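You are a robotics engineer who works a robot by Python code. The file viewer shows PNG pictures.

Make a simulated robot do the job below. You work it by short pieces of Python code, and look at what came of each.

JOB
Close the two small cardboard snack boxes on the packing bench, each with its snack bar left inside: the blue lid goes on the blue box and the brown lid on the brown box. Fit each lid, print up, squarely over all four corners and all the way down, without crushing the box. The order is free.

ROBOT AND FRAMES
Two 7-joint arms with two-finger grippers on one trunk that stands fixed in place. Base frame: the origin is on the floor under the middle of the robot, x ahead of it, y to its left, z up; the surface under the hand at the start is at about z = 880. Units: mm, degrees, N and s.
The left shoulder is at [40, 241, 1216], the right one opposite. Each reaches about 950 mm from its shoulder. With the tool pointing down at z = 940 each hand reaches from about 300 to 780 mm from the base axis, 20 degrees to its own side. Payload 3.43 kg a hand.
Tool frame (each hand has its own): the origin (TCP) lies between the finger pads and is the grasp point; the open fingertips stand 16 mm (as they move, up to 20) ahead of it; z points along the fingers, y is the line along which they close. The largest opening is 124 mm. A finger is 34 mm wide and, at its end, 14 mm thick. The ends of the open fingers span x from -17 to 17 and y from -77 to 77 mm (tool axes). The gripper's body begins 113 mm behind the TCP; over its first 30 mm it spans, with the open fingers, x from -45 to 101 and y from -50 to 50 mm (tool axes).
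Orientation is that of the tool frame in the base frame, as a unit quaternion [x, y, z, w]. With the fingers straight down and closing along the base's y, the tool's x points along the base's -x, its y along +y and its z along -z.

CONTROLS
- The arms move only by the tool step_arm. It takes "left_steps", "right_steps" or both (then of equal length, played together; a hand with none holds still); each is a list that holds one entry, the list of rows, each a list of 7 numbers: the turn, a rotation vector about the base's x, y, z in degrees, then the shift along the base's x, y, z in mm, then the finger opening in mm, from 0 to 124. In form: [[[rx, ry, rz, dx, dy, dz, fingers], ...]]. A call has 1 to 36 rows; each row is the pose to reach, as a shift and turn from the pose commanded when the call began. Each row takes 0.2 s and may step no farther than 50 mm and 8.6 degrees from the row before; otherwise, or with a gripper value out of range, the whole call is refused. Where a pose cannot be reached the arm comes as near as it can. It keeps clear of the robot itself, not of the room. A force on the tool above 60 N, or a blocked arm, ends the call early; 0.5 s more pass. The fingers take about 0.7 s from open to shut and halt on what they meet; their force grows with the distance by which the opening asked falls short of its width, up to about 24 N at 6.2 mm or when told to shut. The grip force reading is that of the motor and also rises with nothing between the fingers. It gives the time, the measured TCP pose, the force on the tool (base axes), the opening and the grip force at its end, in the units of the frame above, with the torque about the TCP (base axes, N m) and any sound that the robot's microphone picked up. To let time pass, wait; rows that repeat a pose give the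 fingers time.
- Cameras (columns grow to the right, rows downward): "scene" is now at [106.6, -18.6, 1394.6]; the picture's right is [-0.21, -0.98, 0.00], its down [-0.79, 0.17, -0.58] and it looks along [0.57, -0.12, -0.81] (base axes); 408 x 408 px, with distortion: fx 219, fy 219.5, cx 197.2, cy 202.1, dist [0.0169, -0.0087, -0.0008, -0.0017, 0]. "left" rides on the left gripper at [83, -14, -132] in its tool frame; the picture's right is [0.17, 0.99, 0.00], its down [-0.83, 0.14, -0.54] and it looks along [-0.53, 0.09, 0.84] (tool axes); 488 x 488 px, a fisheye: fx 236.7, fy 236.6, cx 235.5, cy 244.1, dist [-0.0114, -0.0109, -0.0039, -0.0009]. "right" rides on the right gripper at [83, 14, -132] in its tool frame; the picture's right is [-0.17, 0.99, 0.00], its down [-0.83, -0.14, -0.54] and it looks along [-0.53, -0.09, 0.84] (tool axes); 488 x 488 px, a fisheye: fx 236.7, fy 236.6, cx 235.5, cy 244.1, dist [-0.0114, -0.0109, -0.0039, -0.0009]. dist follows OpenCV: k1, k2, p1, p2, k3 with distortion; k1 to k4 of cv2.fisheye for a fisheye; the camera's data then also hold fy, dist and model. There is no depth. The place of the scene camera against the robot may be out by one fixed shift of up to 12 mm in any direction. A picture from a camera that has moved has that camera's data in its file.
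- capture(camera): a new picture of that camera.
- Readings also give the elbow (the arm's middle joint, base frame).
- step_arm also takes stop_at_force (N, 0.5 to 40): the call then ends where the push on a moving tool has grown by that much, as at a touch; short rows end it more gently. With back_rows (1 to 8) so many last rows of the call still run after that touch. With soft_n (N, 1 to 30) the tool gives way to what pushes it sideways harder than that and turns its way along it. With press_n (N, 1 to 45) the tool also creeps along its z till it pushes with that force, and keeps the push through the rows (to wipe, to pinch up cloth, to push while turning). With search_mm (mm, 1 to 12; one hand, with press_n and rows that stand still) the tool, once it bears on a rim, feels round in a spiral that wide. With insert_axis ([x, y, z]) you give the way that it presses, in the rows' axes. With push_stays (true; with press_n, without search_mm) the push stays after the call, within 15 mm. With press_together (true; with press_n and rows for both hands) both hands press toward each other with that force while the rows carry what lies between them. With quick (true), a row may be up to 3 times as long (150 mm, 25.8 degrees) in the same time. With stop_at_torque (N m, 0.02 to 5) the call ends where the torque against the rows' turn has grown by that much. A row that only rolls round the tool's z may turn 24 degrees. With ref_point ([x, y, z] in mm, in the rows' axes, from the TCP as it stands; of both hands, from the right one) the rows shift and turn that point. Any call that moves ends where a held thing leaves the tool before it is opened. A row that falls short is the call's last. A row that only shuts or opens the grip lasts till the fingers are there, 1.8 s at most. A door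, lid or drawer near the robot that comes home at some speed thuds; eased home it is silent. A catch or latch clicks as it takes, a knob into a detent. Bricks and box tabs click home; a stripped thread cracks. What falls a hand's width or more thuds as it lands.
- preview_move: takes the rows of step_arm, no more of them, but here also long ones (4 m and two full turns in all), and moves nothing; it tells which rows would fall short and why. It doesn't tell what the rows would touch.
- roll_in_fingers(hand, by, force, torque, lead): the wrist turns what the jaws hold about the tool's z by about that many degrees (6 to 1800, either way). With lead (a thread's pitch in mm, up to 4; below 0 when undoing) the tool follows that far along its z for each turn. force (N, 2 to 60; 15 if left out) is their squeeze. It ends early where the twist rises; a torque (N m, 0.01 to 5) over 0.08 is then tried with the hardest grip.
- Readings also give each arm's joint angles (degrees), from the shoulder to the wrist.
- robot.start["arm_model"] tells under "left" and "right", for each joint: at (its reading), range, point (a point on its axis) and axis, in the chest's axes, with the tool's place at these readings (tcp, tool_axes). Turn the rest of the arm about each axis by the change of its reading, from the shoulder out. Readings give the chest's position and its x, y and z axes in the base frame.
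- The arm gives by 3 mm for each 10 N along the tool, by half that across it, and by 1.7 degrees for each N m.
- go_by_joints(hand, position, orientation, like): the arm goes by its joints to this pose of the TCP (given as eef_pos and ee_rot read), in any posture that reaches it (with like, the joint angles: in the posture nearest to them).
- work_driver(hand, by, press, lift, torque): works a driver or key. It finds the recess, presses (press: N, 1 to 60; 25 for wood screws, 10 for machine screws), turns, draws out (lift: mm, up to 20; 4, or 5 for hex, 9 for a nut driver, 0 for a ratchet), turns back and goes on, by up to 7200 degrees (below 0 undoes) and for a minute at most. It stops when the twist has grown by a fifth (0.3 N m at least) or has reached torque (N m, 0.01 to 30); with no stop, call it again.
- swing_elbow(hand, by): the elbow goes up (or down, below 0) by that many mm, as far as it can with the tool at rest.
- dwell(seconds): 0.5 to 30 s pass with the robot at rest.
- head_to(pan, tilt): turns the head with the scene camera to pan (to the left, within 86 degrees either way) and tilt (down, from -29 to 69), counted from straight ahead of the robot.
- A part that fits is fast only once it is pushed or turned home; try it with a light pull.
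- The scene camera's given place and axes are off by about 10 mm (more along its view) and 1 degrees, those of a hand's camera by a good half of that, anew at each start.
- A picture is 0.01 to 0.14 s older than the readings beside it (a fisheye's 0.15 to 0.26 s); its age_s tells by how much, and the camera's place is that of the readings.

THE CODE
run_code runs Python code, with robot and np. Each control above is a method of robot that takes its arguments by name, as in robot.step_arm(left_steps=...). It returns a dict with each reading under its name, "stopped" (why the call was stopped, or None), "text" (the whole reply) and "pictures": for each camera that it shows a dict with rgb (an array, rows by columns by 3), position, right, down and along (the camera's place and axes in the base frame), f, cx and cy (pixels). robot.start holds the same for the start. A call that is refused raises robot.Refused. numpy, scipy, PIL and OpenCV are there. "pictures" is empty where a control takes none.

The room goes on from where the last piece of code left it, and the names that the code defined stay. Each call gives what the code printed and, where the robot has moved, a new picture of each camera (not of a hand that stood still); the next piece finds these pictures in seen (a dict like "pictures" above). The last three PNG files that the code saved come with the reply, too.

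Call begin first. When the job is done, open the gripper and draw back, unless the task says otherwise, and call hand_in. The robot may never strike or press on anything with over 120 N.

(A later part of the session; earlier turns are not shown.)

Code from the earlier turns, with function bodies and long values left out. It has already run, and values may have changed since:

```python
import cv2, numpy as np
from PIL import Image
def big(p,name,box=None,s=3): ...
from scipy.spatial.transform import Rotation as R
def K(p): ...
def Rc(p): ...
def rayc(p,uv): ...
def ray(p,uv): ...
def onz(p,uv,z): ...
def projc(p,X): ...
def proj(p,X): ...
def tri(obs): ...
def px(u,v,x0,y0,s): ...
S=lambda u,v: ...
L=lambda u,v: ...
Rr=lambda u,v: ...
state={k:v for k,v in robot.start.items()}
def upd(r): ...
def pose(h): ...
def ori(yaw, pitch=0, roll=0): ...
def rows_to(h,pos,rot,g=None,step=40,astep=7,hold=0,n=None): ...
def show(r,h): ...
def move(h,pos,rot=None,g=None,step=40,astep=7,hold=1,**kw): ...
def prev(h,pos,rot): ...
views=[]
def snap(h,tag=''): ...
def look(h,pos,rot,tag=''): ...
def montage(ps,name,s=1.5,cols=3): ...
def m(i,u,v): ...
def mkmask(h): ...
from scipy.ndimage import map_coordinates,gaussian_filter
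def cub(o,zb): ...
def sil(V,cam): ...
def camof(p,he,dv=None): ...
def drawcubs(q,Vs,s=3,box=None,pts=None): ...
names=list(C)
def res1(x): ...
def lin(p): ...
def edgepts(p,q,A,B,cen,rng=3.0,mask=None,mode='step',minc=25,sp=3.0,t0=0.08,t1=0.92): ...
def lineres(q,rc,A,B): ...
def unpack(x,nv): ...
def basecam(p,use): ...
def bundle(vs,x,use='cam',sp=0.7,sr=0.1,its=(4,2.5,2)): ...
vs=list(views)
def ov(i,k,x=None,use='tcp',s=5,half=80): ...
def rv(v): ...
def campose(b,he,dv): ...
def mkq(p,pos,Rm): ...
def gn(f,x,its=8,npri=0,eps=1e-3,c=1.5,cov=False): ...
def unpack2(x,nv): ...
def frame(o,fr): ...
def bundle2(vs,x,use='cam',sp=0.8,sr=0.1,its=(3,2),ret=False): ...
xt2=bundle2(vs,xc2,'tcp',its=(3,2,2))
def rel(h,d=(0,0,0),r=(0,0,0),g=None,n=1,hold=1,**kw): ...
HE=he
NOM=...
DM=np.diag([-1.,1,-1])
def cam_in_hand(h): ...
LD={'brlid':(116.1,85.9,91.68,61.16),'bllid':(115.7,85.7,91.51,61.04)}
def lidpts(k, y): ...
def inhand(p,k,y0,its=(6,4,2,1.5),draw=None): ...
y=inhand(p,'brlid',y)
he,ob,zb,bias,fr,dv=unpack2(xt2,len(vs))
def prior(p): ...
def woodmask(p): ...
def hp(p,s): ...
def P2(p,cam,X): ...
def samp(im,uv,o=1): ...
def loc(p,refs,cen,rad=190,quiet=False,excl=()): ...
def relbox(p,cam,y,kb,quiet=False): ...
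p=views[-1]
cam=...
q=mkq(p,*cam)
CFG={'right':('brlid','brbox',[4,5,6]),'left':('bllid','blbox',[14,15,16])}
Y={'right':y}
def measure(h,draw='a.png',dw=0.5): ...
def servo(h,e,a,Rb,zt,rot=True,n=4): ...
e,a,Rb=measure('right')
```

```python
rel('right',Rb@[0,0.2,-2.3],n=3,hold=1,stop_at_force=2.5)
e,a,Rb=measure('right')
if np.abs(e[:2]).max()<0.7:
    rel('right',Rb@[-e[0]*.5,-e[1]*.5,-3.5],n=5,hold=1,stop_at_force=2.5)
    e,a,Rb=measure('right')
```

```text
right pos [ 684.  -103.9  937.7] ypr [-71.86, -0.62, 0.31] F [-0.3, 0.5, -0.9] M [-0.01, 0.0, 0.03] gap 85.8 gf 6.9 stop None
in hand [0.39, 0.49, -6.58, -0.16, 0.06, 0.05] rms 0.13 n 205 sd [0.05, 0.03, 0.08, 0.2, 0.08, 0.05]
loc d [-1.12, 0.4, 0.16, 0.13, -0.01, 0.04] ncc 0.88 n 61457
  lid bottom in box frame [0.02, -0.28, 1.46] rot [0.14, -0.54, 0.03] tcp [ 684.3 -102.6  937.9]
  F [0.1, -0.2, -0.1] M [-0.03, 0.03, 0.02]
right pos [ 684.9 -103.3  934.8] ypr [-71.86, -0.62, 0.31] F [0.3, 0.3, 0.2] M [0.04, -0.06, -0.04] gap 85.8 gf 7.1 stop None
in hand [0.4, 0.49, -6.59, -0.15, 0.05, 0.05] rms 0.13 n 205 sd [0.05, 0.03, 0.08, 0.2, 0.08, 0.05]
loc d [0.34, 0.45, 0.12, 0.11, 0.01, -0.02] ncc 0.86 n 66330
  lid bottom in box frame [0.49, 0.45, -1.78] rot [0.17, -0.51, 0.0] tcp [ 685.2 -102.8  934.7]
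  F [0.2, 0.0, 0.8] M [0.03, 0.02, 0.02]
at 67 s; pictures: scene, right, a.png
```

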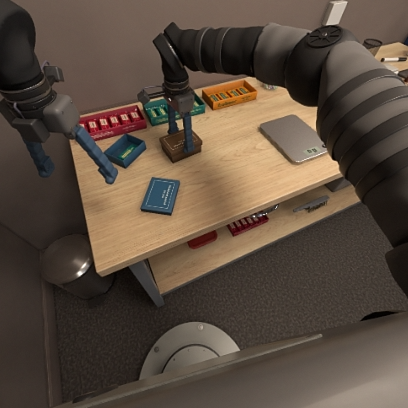

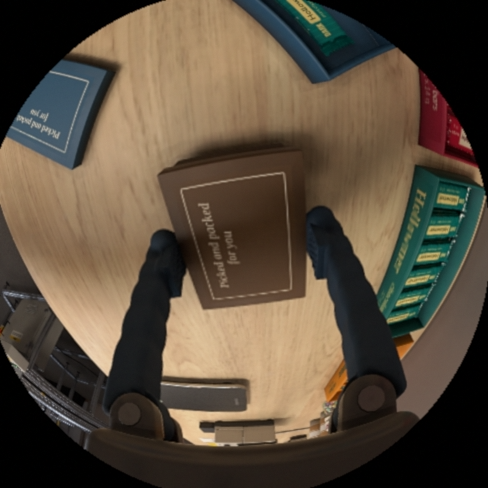

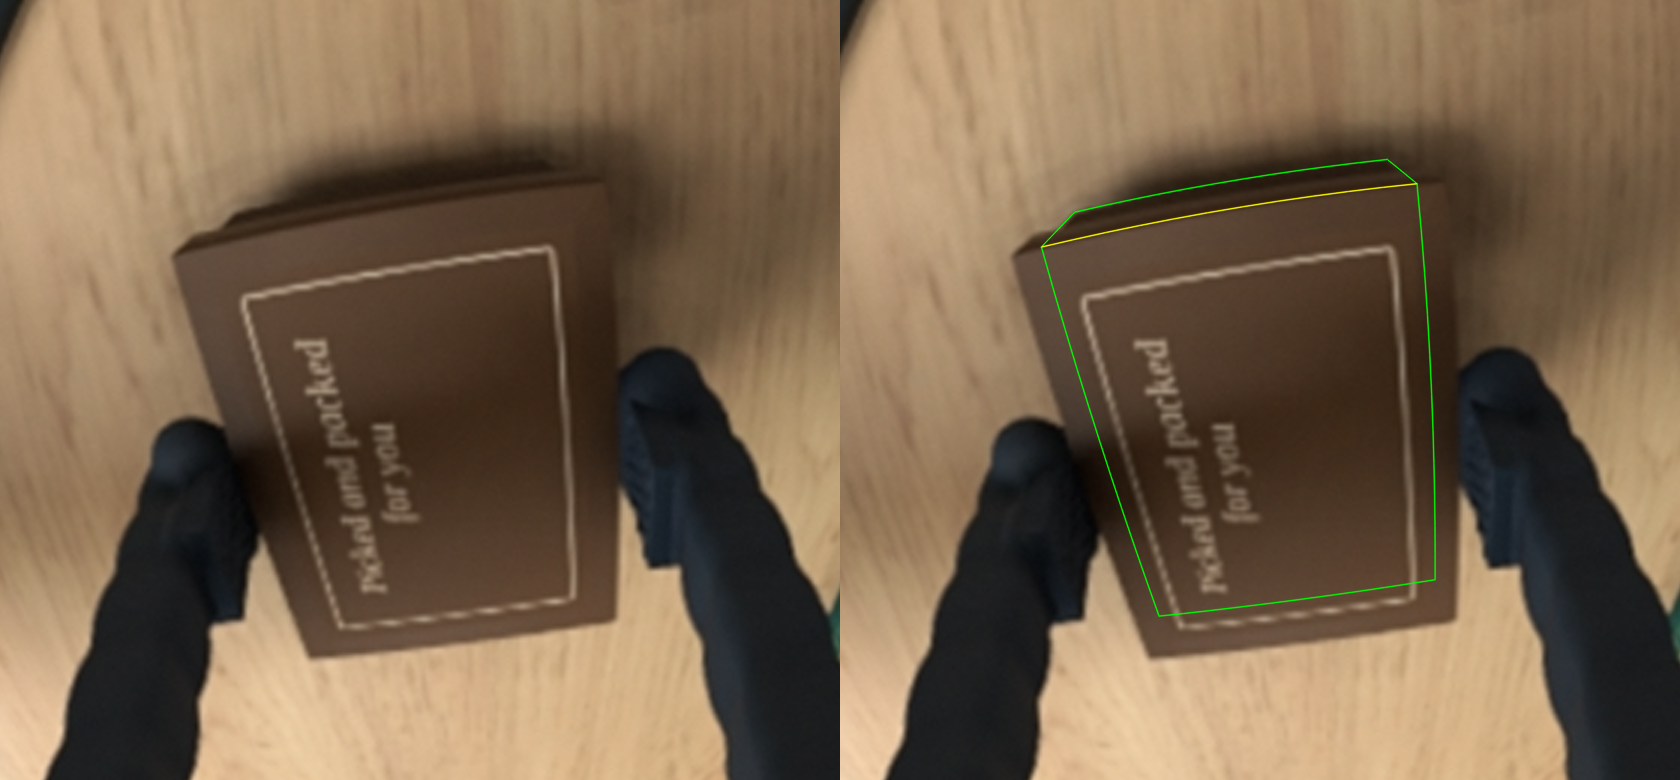

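```python
r=rel('right',Rb@[-0.2,-0.2,-4],n=5,hold=1,stop_at_force=3)
e,a,Rb=measure('right')
if not r['stopped']:
    r=rel('right',Rb@[-e[0]*.5,-e[1]*.5,-4],n=5,hold=1,stop_at_force=3)
    e,a,Rb=measure('right')
```

```text
right pos [ 684.8 -102.3  930.5] ypr [-71.86, -0.62, 0.31] F [-0.9, 0.6, -0.3] M [0.0, 0.02, -0.01] gap 85.8 gf 7.2 stop None
in hand [0.39, 0.49, -6.58, -0.14, 0.06, 0.05] rms 0.13 n 205 sd [0.05, 0.03, 0.08, 0.2, 0.08, 0.05]
loc d [-0.24, -0.61, 0.09, 0.07, 0.01, 0.11] ncc 0.85 n 66491
  lid bottom in box frame [0.08, 0.08, -5.11] rot [0.17, -0.5, 0.02] tcp [ 684.7 -102.6  931.3]
  F [-0.9, -0.4, 0.0] M [-0.02, 0.02, -0.01]
right pos [ 684.6 -103.6  926.8] ypr [-71.86, -0.62, 0.31] F [-0.1, 0.3, 0.0] M [-0.01, 0.0, 0.01] gap 85.8 gf 6.9 stop None
in hand [0.4, 0.49, -6.59, -0.16, 0.06, 0.05] rms 0.13 n 205 sd [0.05, 0.03, 0.08, 0.2, 0.08, 0.05]
loc d [0.05, 0.53, 0.03, 0.01, 0.02, 0.08] ncc 0.87 n 65698
  lid bottom in box frame [0.31, 0.12, -9.47] rot [0.16, -0.52, 0.01] tcp [ 684.8 -102.8  927. ]
  F [0.0, -0.4, 0.1] M [0.05, 0.04, 0.04]
at 71 s; pictures: scene, right, a.png
```

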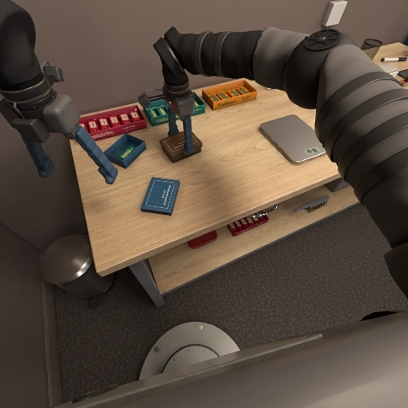

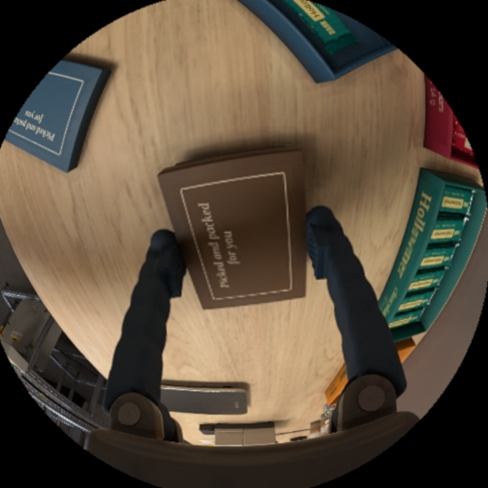

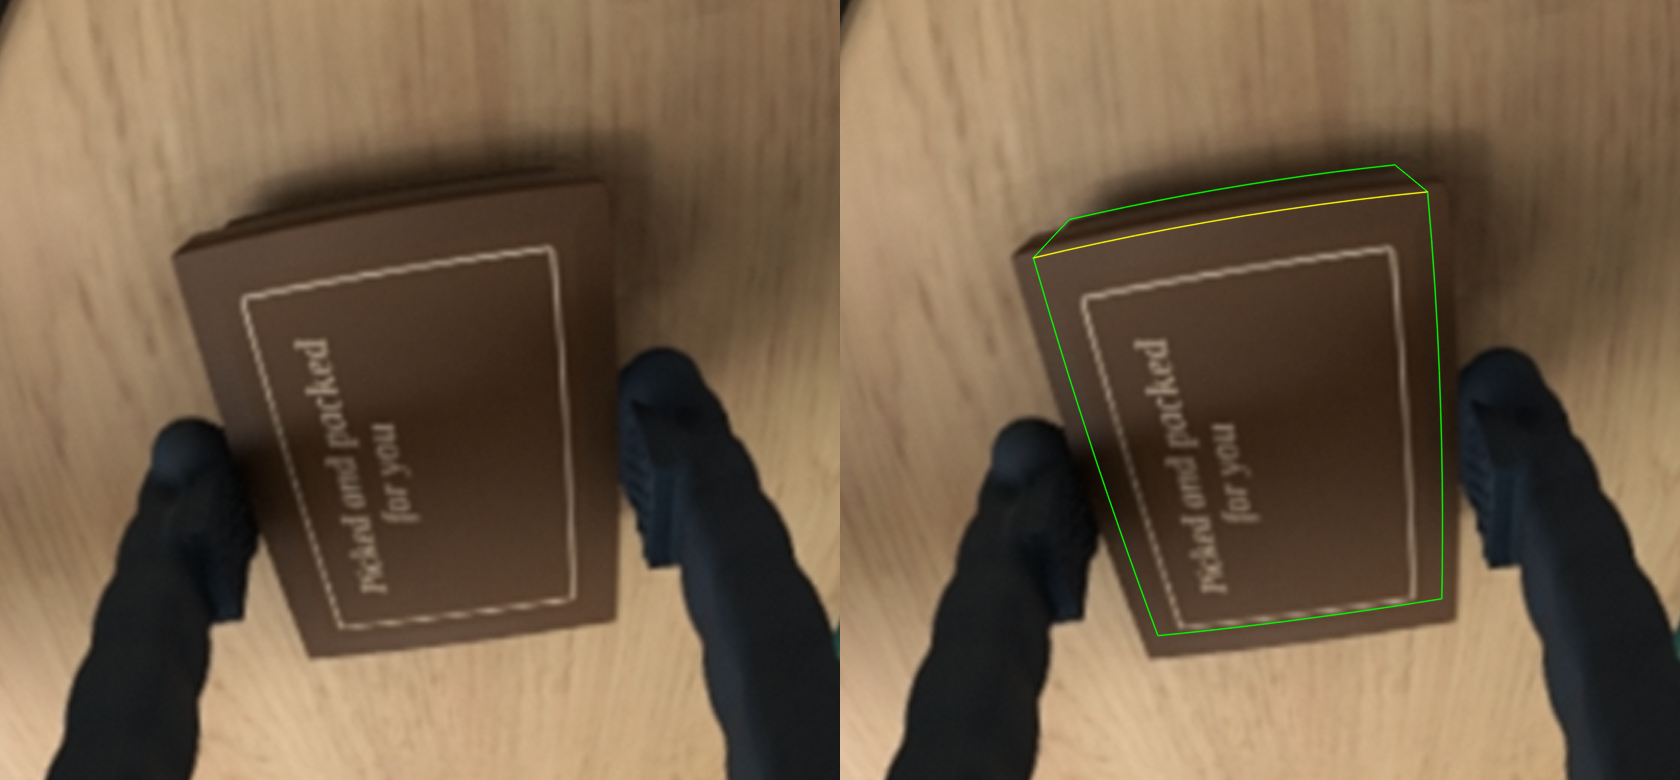

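```python
r=rel('right',Rb@[-0.1,0,-7],n=10,hold=1,stop_at_force=4)
print(r['text'][-400:])
e,a,Rb=measure('right')
```

```text
right pos [ 683.3 -102.8  924. ] ypr [-71.86, -0.6, 0.15] F [-0.8, 0.2, 1.6] M [0.01, 0.03, -0.01] gap 85.8 gf 6.4 stop stopped in row 10 (right hand): the force on the tool changed by as much as was asked; the commanded pose now lies on the row's line, as far along as the tool got
97.9]
right_elbow: [408.7, -274.5, 1236.4]
right joints allow a turn about the tool's z of: [270.0, -70.0]
chest position: [-0.0, -0.4, 1215.4]
chest axes: [[1.0, 0.0, 0.0], [0.0, 1.0, 0.0], [0.0, 0.0, 1.0]]
head pan, tilt: [-12.1, 54.3]
stopped in row 10 (right hand): the force on the tool changed by as much as was asked; the commanded pose now lies on the row's line, as far along as the tool got
in hand [0.44, 0.49, -6.51, -0.1, 0.62, 0.06] rms 0.13 n 205 sd [0.05, 0.03, 0.08, 0.19, 0.08, 0.05]
loc d [-0.8, 0.74, -0.37, 0.05, -0.1, 0.04] ncc 0.88 n 64359
  lid bottom in box frame [-0.26, 0.12, -12.47] rot [0.14, 0.09, 0.02] tcp [ 684.7 -102.4  923.9]
  F [-1.0, -0.1, 1.6] M [0.02, 0.06, 0.01]
at 74 s; pictures: scene, a.png
```

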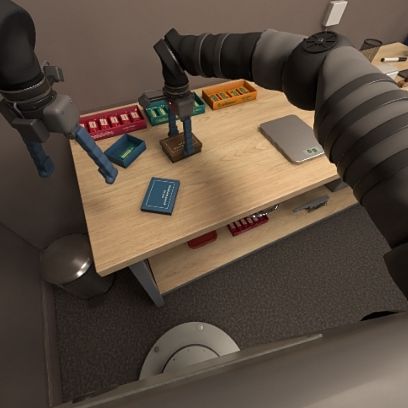

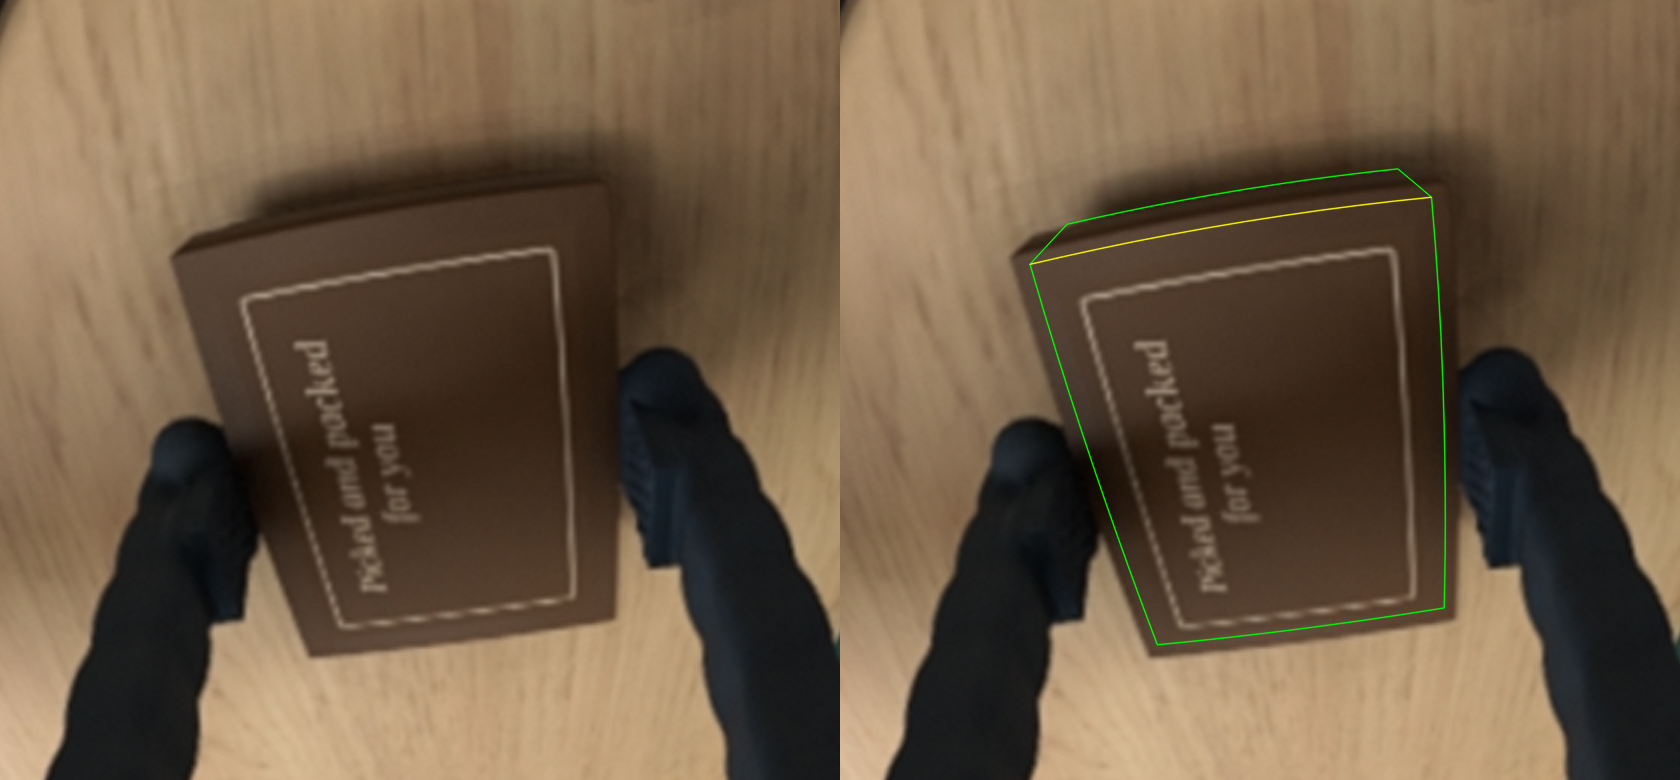

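```python
r=rel('right',n=5,hold=3,press_n=6)
print(r['text'][-300:])
e,a,Rb=measure('right',dw=0)
```

```text
right pos [ 684.9 -101.7  923.5] ypr [-71.86, -0.62, 0.31] F [0.4, -0.2, 5.9] M [-0.01, 0.13, 0.03] gap 85.8 gf 6.8 stop None
t_joint angles: [95.1, 9.5, -113.2, 49.8, -99.0, 91.3, -98.1]
right_elbow: [409.4, -276.6, 1237.3]
right joints allow a turn about the tool's z of: [270.0, -70.0]
chest position: [-0.3, -0.4, 1215.4]
chest axes: [[1.0, 0.0, 0.0002], [0.0, 1.0, 0.0], [-0.0002, 0.0, 1.0]]
head pan, tilt: [-12.1, 54.3]
in hand [0.45, 0.49, -6.39, -0.24, 0.67, 0.07] rms 0.13 n 205 sd [0.05, 0.03, 0.08, 0.19, 0.08, 0.05]
loc d [0.07, -0.22, -0.23, -0.01, -0.01, 0.03] ncc 0.86 n 68111
  lid bottom in box frame [0.02, 0.81, -12.98] rot [0.03, 0.12, 0.01] tcp [ 685.5 -102.4  923.2]
  F [0.4, -0.2, 5.9] M [-0.01, 0.13, 0.03]
at 75 s; pictures: scene, a.png
```

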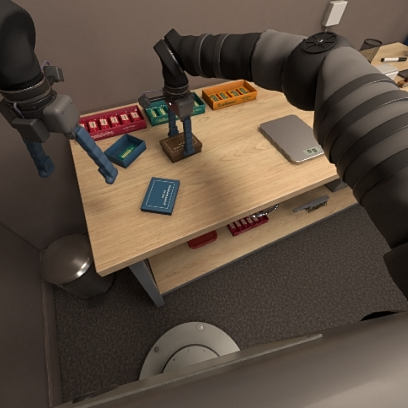

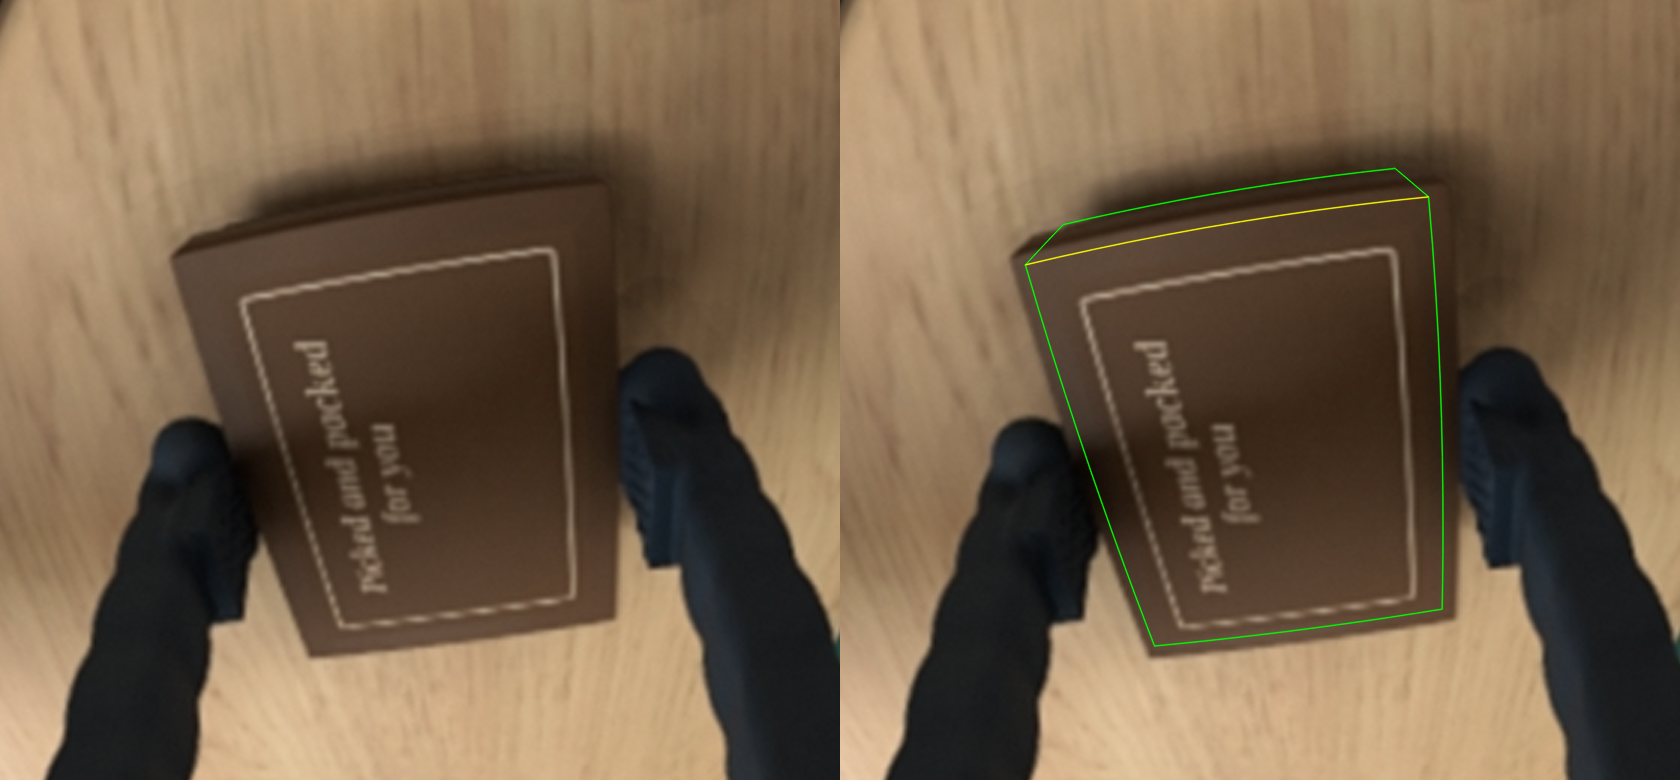

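```python
rel('right',(0,0,1.0),hold=1)
rel('right',g=102,hold=2)
rel('right',(0,0,45),n=4,hold=2)
upd(robot.dwell(seconds=0.5))
p=snap('right','done');yy=inhand(p,'brlid',[0,0,-52,0,0,0],its=(7,5,3,2));cam=loc(p,[vs[i] for i in(4,5,6)],ob['brbox']);relbox(p,cam,yy,'brbox')
big(p,'a.png',(100,90,380,350),4)
```

```text
right pos [ 684.9 -101.7  923.5] ypr [-71.86, -0.6, 0.15] F [0.0, -0.8, 5.4] M [0.04, 0.04, -0.01] gap 85.8 gf 6.5 stop None
right pos [ 684.9 -101.7  923.7] ypr [-71.86, -0.6, 0.15] F [0.2, 0.0, 0.7] M [-0.02, 0.01, -0.01] gap 101.8 gf 0.0 stop None
right pos [ 686.8 -103.   967.9] ypr [-71.86, -0.62, 0.31] F [0.3, -0.6, 0.2] M [0.04, 0.01, 0.03] gap 101.8 gf 0.1 stop None
in hand [-0.88, -0.36, -49.71, -0.34, 0.83, 0.07] rms 0.15 n 172 sd [0.06, 0.04, 0.15, 0.31, 0.13, 0.06]
loc d [-0.32, -0.02, -0.3, 0.05, 0.01, 0.02] ncc 0.89 n 76732
  lid bottom in box frame [-0.02, 0.77, -12.4] rot [-0.01, 0.23, 0.03] tcp [ 686.3 -103.   967.2]
at 79 s; pictures: scene, right, a.png
```

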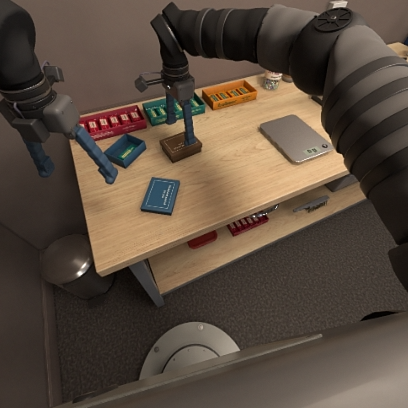

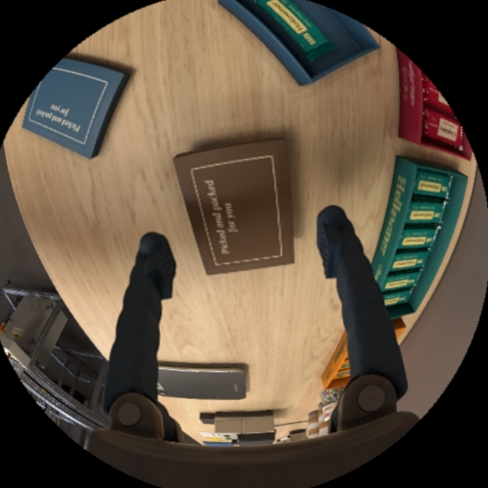

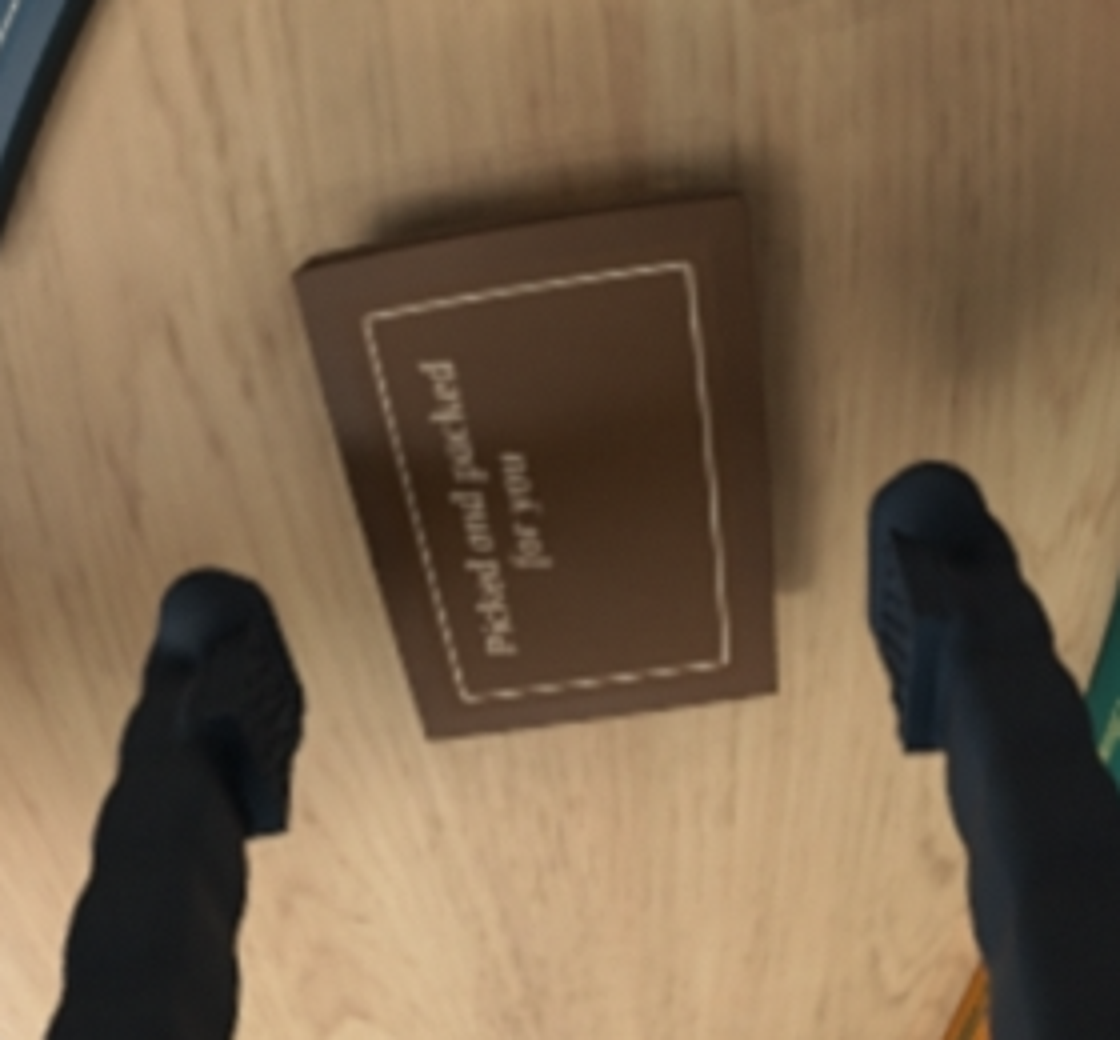

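```python
move('right',[670,-130,1040],ori(-65))
move('right',[450,-300,1080],ori(-10),g=124)
o=ob['bllid']
move('left',[o[0],o[1],980],ori(o[2]+180),g=104)
p=look('left',[o[0],o[1],925],ori(o[2]+180))
yl=inhand(p,'bllid',[0,0,-28,0,0,0],its=(7,5,3,2),draw='a.png')
```

```text
right pos [ 667.6 -130.6 1037.4] ypr [-64.93, 0.16, 0.04] F [-0.2, 0.7, -0.3] M [0.03, 0.0, 0.0] gap 101.8 gf 0.1 stop None
right pos [ 449.8 -296.5 1081.2] ypr [-9.87, -0.12, -0.1] F [0.4, -0.6, -0.4] M [0.02, 0.01, -0.01] gap 123.6 gf 0.1 stop None
left pos [502.3  -9.4 977.5] ypr [157.63, -0.16, -0.2] F [0.8, -0.6, -0.7] M [0.05, 0.0, 0.0] gap 103.9 gf 0.0 stop None
left pos [504.4  -8.9 926.8] ypr [158.1, 0.16, 0.2] F [-0.4, -0.5, -0.7] M [-0.02, -0.02, -0.01] gap 103.9 gf 0.0 stop None
in hand [1.4, 1.43, -29.43, -0.26, 0.03, -0.38] rms 0.15 n 173 sd [0.07, 0.03, 0.16, 0.29, 0.13, 0.06]
at 86 s; pictures: scene, right, left, a.png
```

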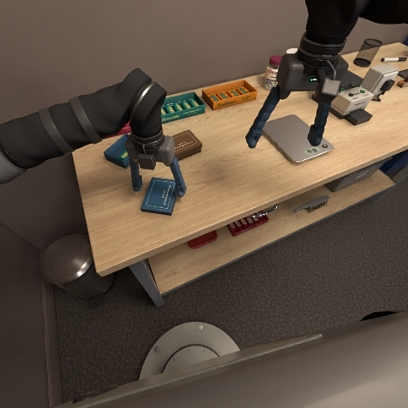

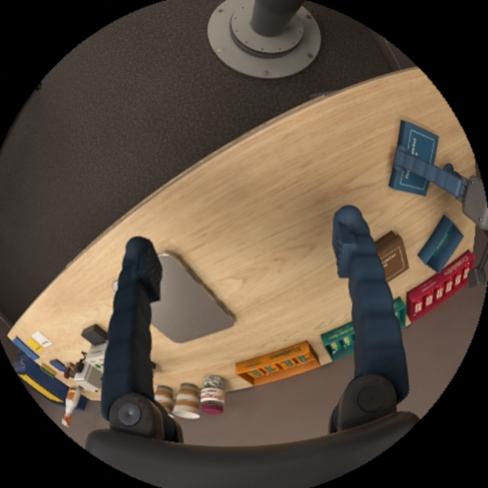

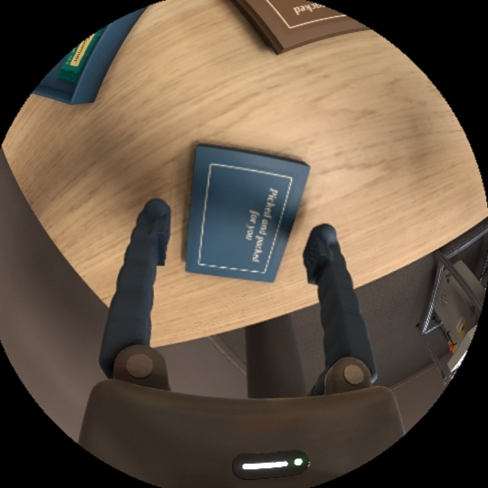

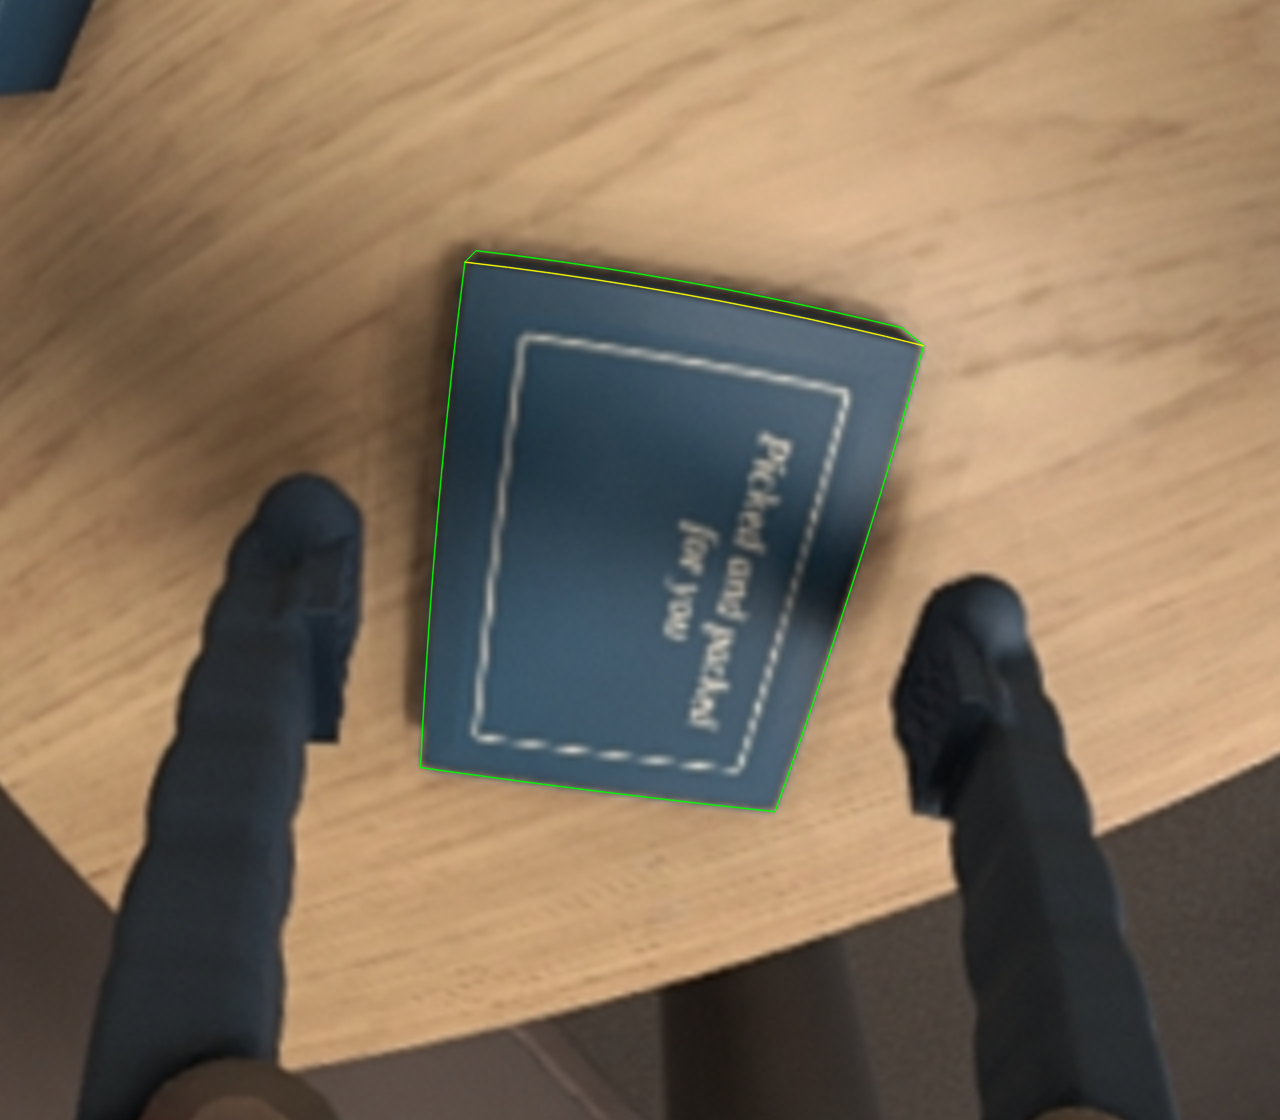

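```python
Rh=rv([0,0,158])
rel('left',Rh@[1.2,1.2,-20],n=3,hold=2)
r=rel('left',(0,0,-13),n=13,hold=0,stop_at_force=2.5)
upd(robot.dwell(seconds=0.5));p=snap('left','touch');yl=inhand(p,'bllid',[0,0,-1,0,0,0])
if r['stopped'] and yl[2]>-4:
    rel('left',Rh@[0,yl[1],2.2],hold=2)
    rel('left',g=92,hold=2)
    rel('left',g=88,hold=2)
    rel('left',g=82.5,hold=3)
    upd(robot.dwell(seconds=0.5));p=snap('left','grip');yl=inhand(p,'bllid',yl,draw='a.png')
```

```text
left pos [503.2 -11.1 907.5] ypr [158.21, 0.16, 0.2] F [0.0, 0.4, 0.1] M [-0.02, 0.01, 0.0] gap 103.9 gf 0.1 stop None
left pos [502.7 -10.4 897.6] ypr [158.21, 0.16, 0.2] F [0.3, 0.1, 0.6] M [-0.02, 0.0, -0.02] gap 103.9 gf 0.0 stop stopped in row 11 (left hand): the force on the tool changed by as much as was asked; the commanded pose now lies on the row's line, as far along as the tool got
in hand [0.26, -0.72, -0.81, -0.31, -0.0, -0.39] rms 0.13 n 195 sd [0.06, 0.03, 0.11, 0.21, 0.09, 0.05]
left pos [502.5 -10.  899.8] ypr [158.1, 0.16, 0.2] F [-0.1, -0.6, 0.3] M [0.03, 0.01, 0.02] gap 103.9 gf 0.1 stop None
left pos [502.5 -10.  899.9] ypr [158.1, 0.16, 0.2] F [-0.1, 0.6, 0.0] M [0.0, 0.01, 0.03] gap 92.2 gf 0.1 stop None
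left pos [502.5 -10.  899.9] ypr [158.1, 0.16, 0.2] F [0.5, 0.3, 0.3] M [-0.01, 0.02, 0.0] gap 87.8 gf 0.0 stop None
left pos [502.5 -10.  899.9] ypr [158.1, 0.16, 0.2] F [0.5, 0.4, 0.7] M [0.03, 0.0, 0.01] gap 85.5 gf 9.3 stop None
in hand [0.09, 0.18, -2.99, -0.22, -0.01, -0.37] rms 0.14 n 193 sd [0.06, 0.03, 0.12, 0.22, 0.1, 0.05]
at 95 s; pictures: scene, left, a.png
```

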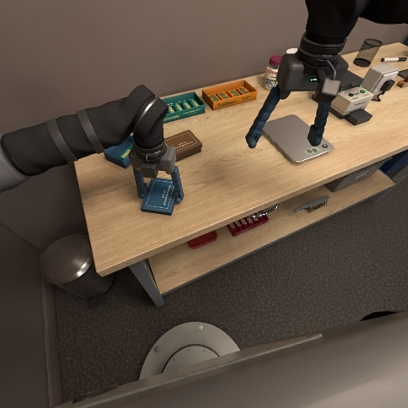

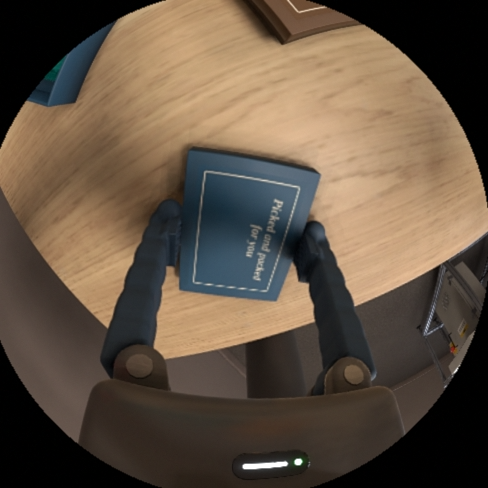

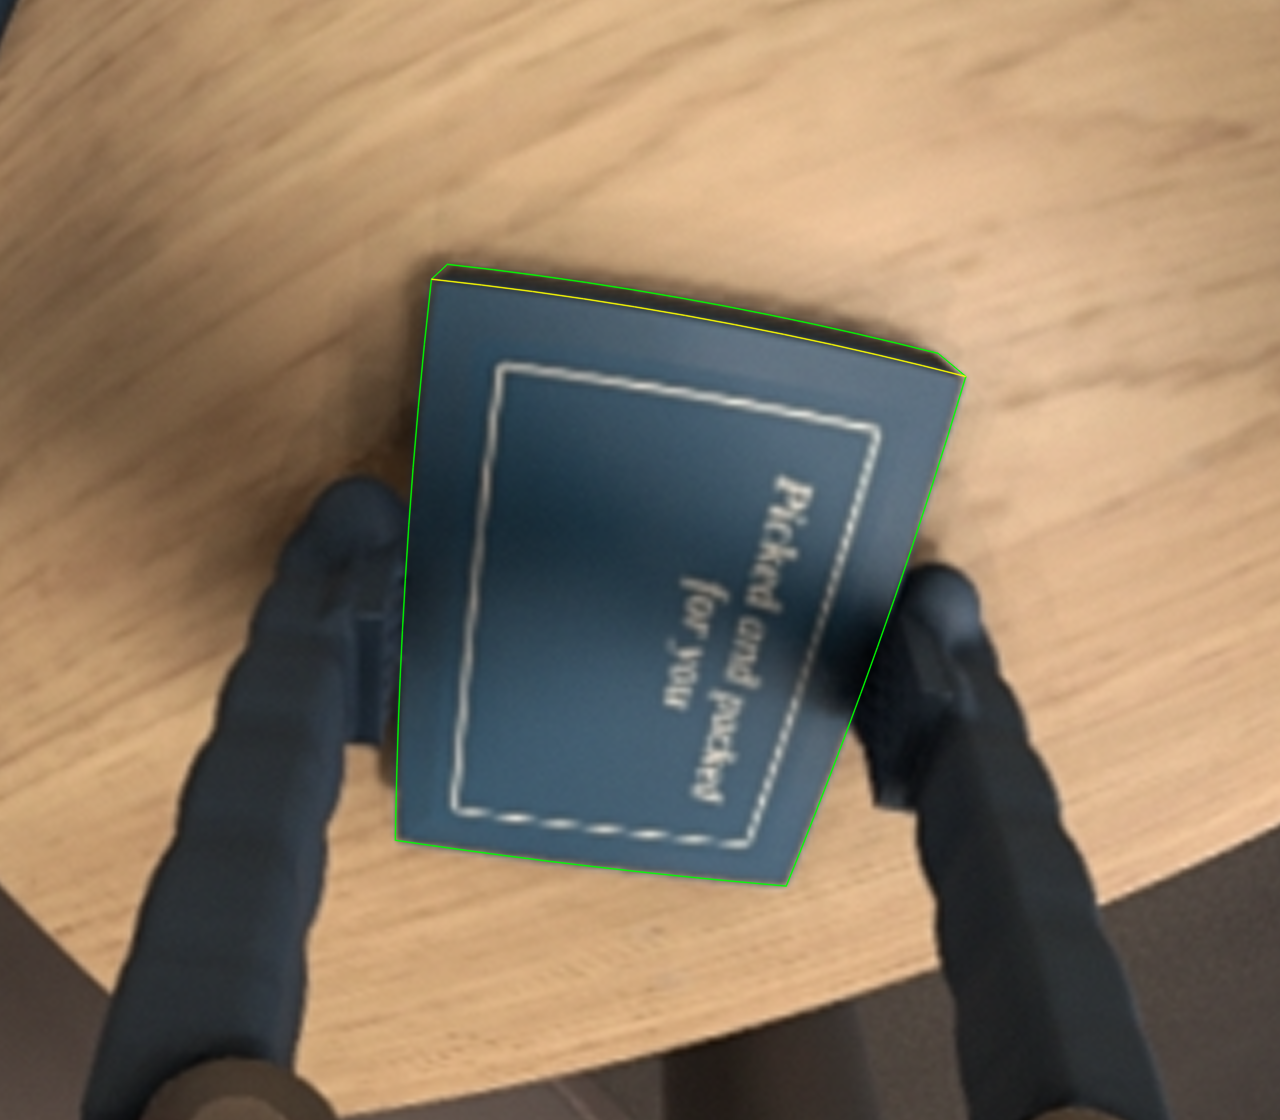

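```python
rel('left',(0,0,12),n=6,hold=1)
upd(robot.dwell(seconds=0.5));p=snap('left','lift');yl=inhand(p,'bllid',yl)
rel('left',(0,0,60),n=5,hold=1)
b=ob['blbox']
move('left',[b[0],b[1],972],ori(b[2]+180),step=22,astep=6,hold=2)
Y['left']=yl
e,a,Rb=measure('left')
for i in(14,15,16,13):
    relbox(views[-1],loc(views[-1],[vs[i]],b),Y['left'],'blbox')
```

```text
left pos [503.6 -10.4 913.2] ypr [158.1, 0.16, 0.2] F [0.3, 0.0, 0.0] M [-0.02, 0.0, 0.0] gap 85.5 gf 9.0 stop None
in hand [0.09, 0.18, -2.99, -0.22, -0.01, -0.37] rms 0.14 n 193 sd [0.06, 0.03, 0.12, 0.22, 0.1, 0.05]
left pos [502.4 -10.7 971.4] ypr [158.21, 0.16, 0.2] F [0.3, -0.3, 0.2] M [-0.01, -0.01, 0.0] gap 85.5 gf 8.7 stop None
left pos [706.8  79.4 971.9] ypr [137.8, 0.0, 0.0] F [-0.1, -0.5, -0.2] M [-0.03, -0.01, -0.03] gap 85.5 gf 8.7 stop None
in hand [0.07, 0.19, -3.0, -0.23, -0.02, -0.37] rms 0.14 n 193 sd [0.06, 0.03, 0.12, 0.22, 0.1, 0.05]
loc d [-0.32, 0.42, 0.29, -0.06, -0.07, -0.01] ncc 0.76 n 47533
  lid bottom in box frame [-0.68, -1.93, 40.19] rot [-0.35, 0.15, -0.35] tcp [707.8  80.1 972.7]
  F [-0.6, -0.6, -0.1] M [0.01, -0.04, -0.01]
loc d [-0.29, 0.48, 0.01, -0.07, -0.02, 0.0] ncc 0.75 n 15584
  lid bottom in box frame [-0.56, -1.85, 39.98] rot [-0.31, 0.11, -0.33] tcp [707.6  80.1 972.5]
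loc d [0.14, -0.2, -0.04, 0.01, 0.04, -0.08] ncc 0.83 n 16399
  lid bottom in box frame [-1.05, -1.8, 40.06] rot [-0.32, 0.02, -0.41] tcp [708.   79.7 972.6]
loc d [-0.49, 0.51, 0.71, -0.04, -0.17, -0.02] ncc 0.89 n 15550
  lid bottom in box frame [-0.65, -2.08, 40.5] rot [-0.42, 0.2, -0.35] tcp [707.8  80.2 973. ]
loc d [-0.13, 0.25, 0.56, -0.04, -0.04, 0.15] ncc 0.72 n 11455
  lid bottom in box frame [-0.86, -1.67, 40.52] rot [-0.34, 0.1, -0.18] tcp [707.7  79.8 973. ]
at 102 s; pictures: scene, left, a.png
```

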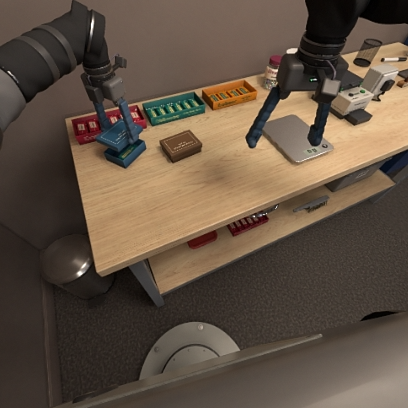

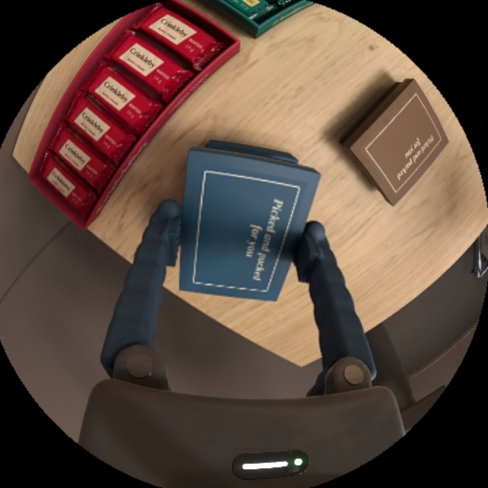

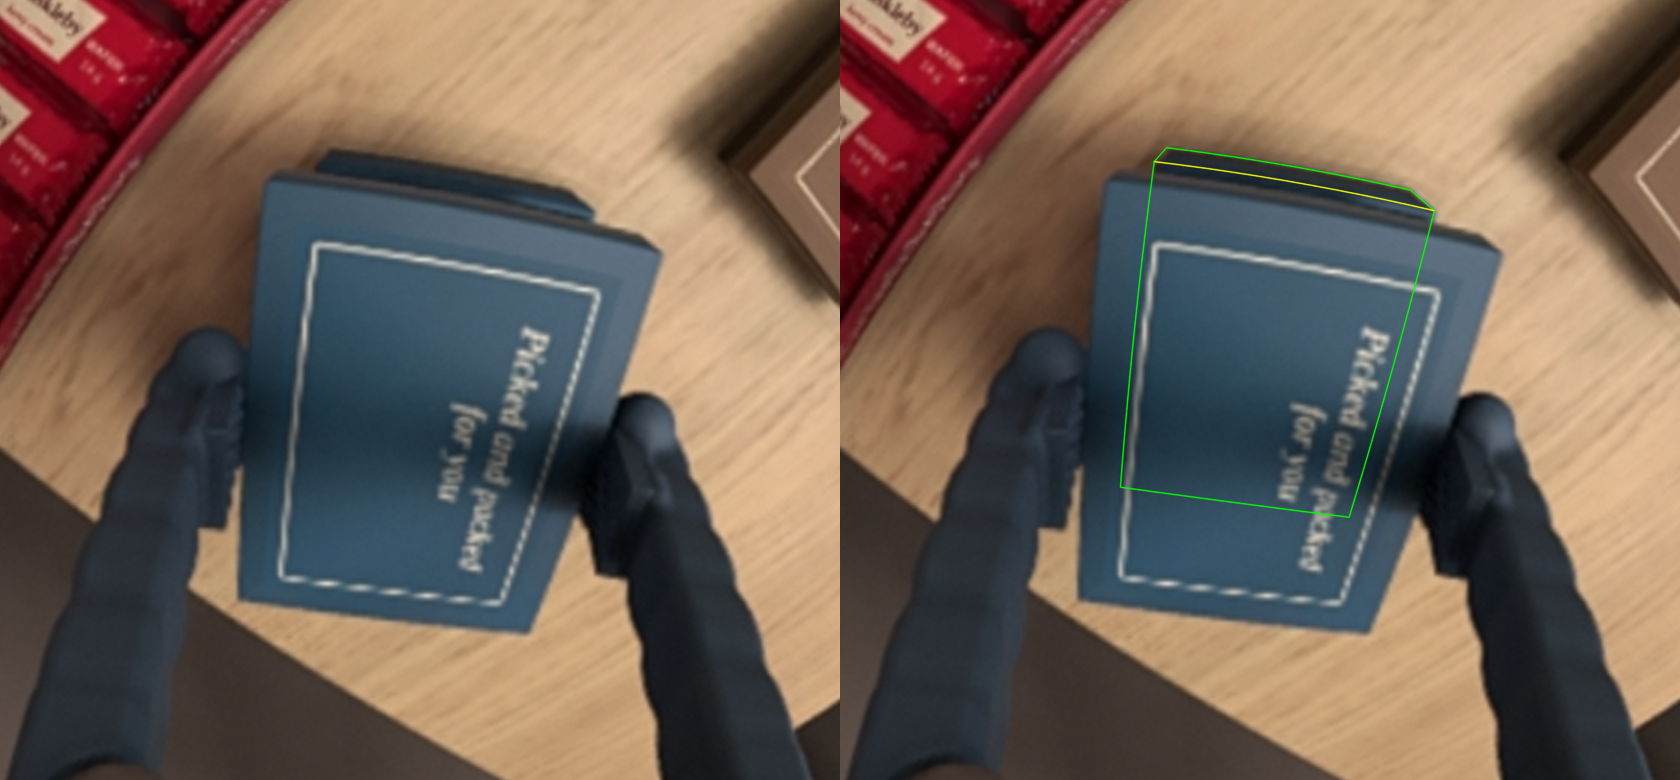

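```python
q=mkq(vs[16],*vs[16]['fit'])
print(onz(q,[m(16,346,800)[1],m(16,225,935)[1],m(16,116,1076)[1]],zb))
servo('left',e,a,Rb,16)
e,a,Rb=measure('left')
servo('left',e,a,Rb,4.5,rot=np.abs(a).max()>0.45)
e,a,Rb=measure('left')
```

```text
[[832.5  -0.2 881.6]
 [803.9 110.3 881.6]
 [784.9 266.1 881.6]]
left pos [705.6  78.8 948.7] ypr [137.8, -0.22, 0.7] F [-0.2, 0.2, 0.2] M [-0.02, 0.01, -0.01] gap 85.5 gf 9.0 stop None
in hand [0.07, 0.19, -2.99, -0.24, -0.02, -0.37] rms 0.13 n 193 sd [0.06, 0.03, 0.12, 0.22, 0.1, 0.05]
loc d [-0.43, 0.45, 0.2, -0.01, -0.07, 0.03] ncc 0.9 n 51963
  lid bottom in box frame [0.24, 0.05, 16.89] rot [0.35, -0.09, -0.32] tcp [706.   79.4 949.4]
  F [0.9, 0.6, -0.1] M [-0.02, -0.01, -0.03]
left pos [704.6  79.1 936.2] ypr [137.91, -0.22, 0.7] F [0.0, 0.0, 0.4] M [0.01, 0.01, -0.02] gap 85.5 gf 9.4 stop None
in hand [0.07, 0.19, -2.98, -0.25, -0.02, -0.37] rms 0.14 n 193 sd [0.06, 0.03, 0.12, 0.22, 0.1, 0.05]
loc d [-0.88, -0.13, 0.64, -0.04, 0.02, -0.07] ncc 0.87 n 59066
  lid bottom in box frame [1.19, 0.45, 4.6] rot [0.32, -0.11, -0.31] tcp [705.   79.7 937.1]
  F [0.1, -0.5, -0.5] M [0.03, -0.03, 0.01]
at 105 s; pictures: scene, left, a.png
```

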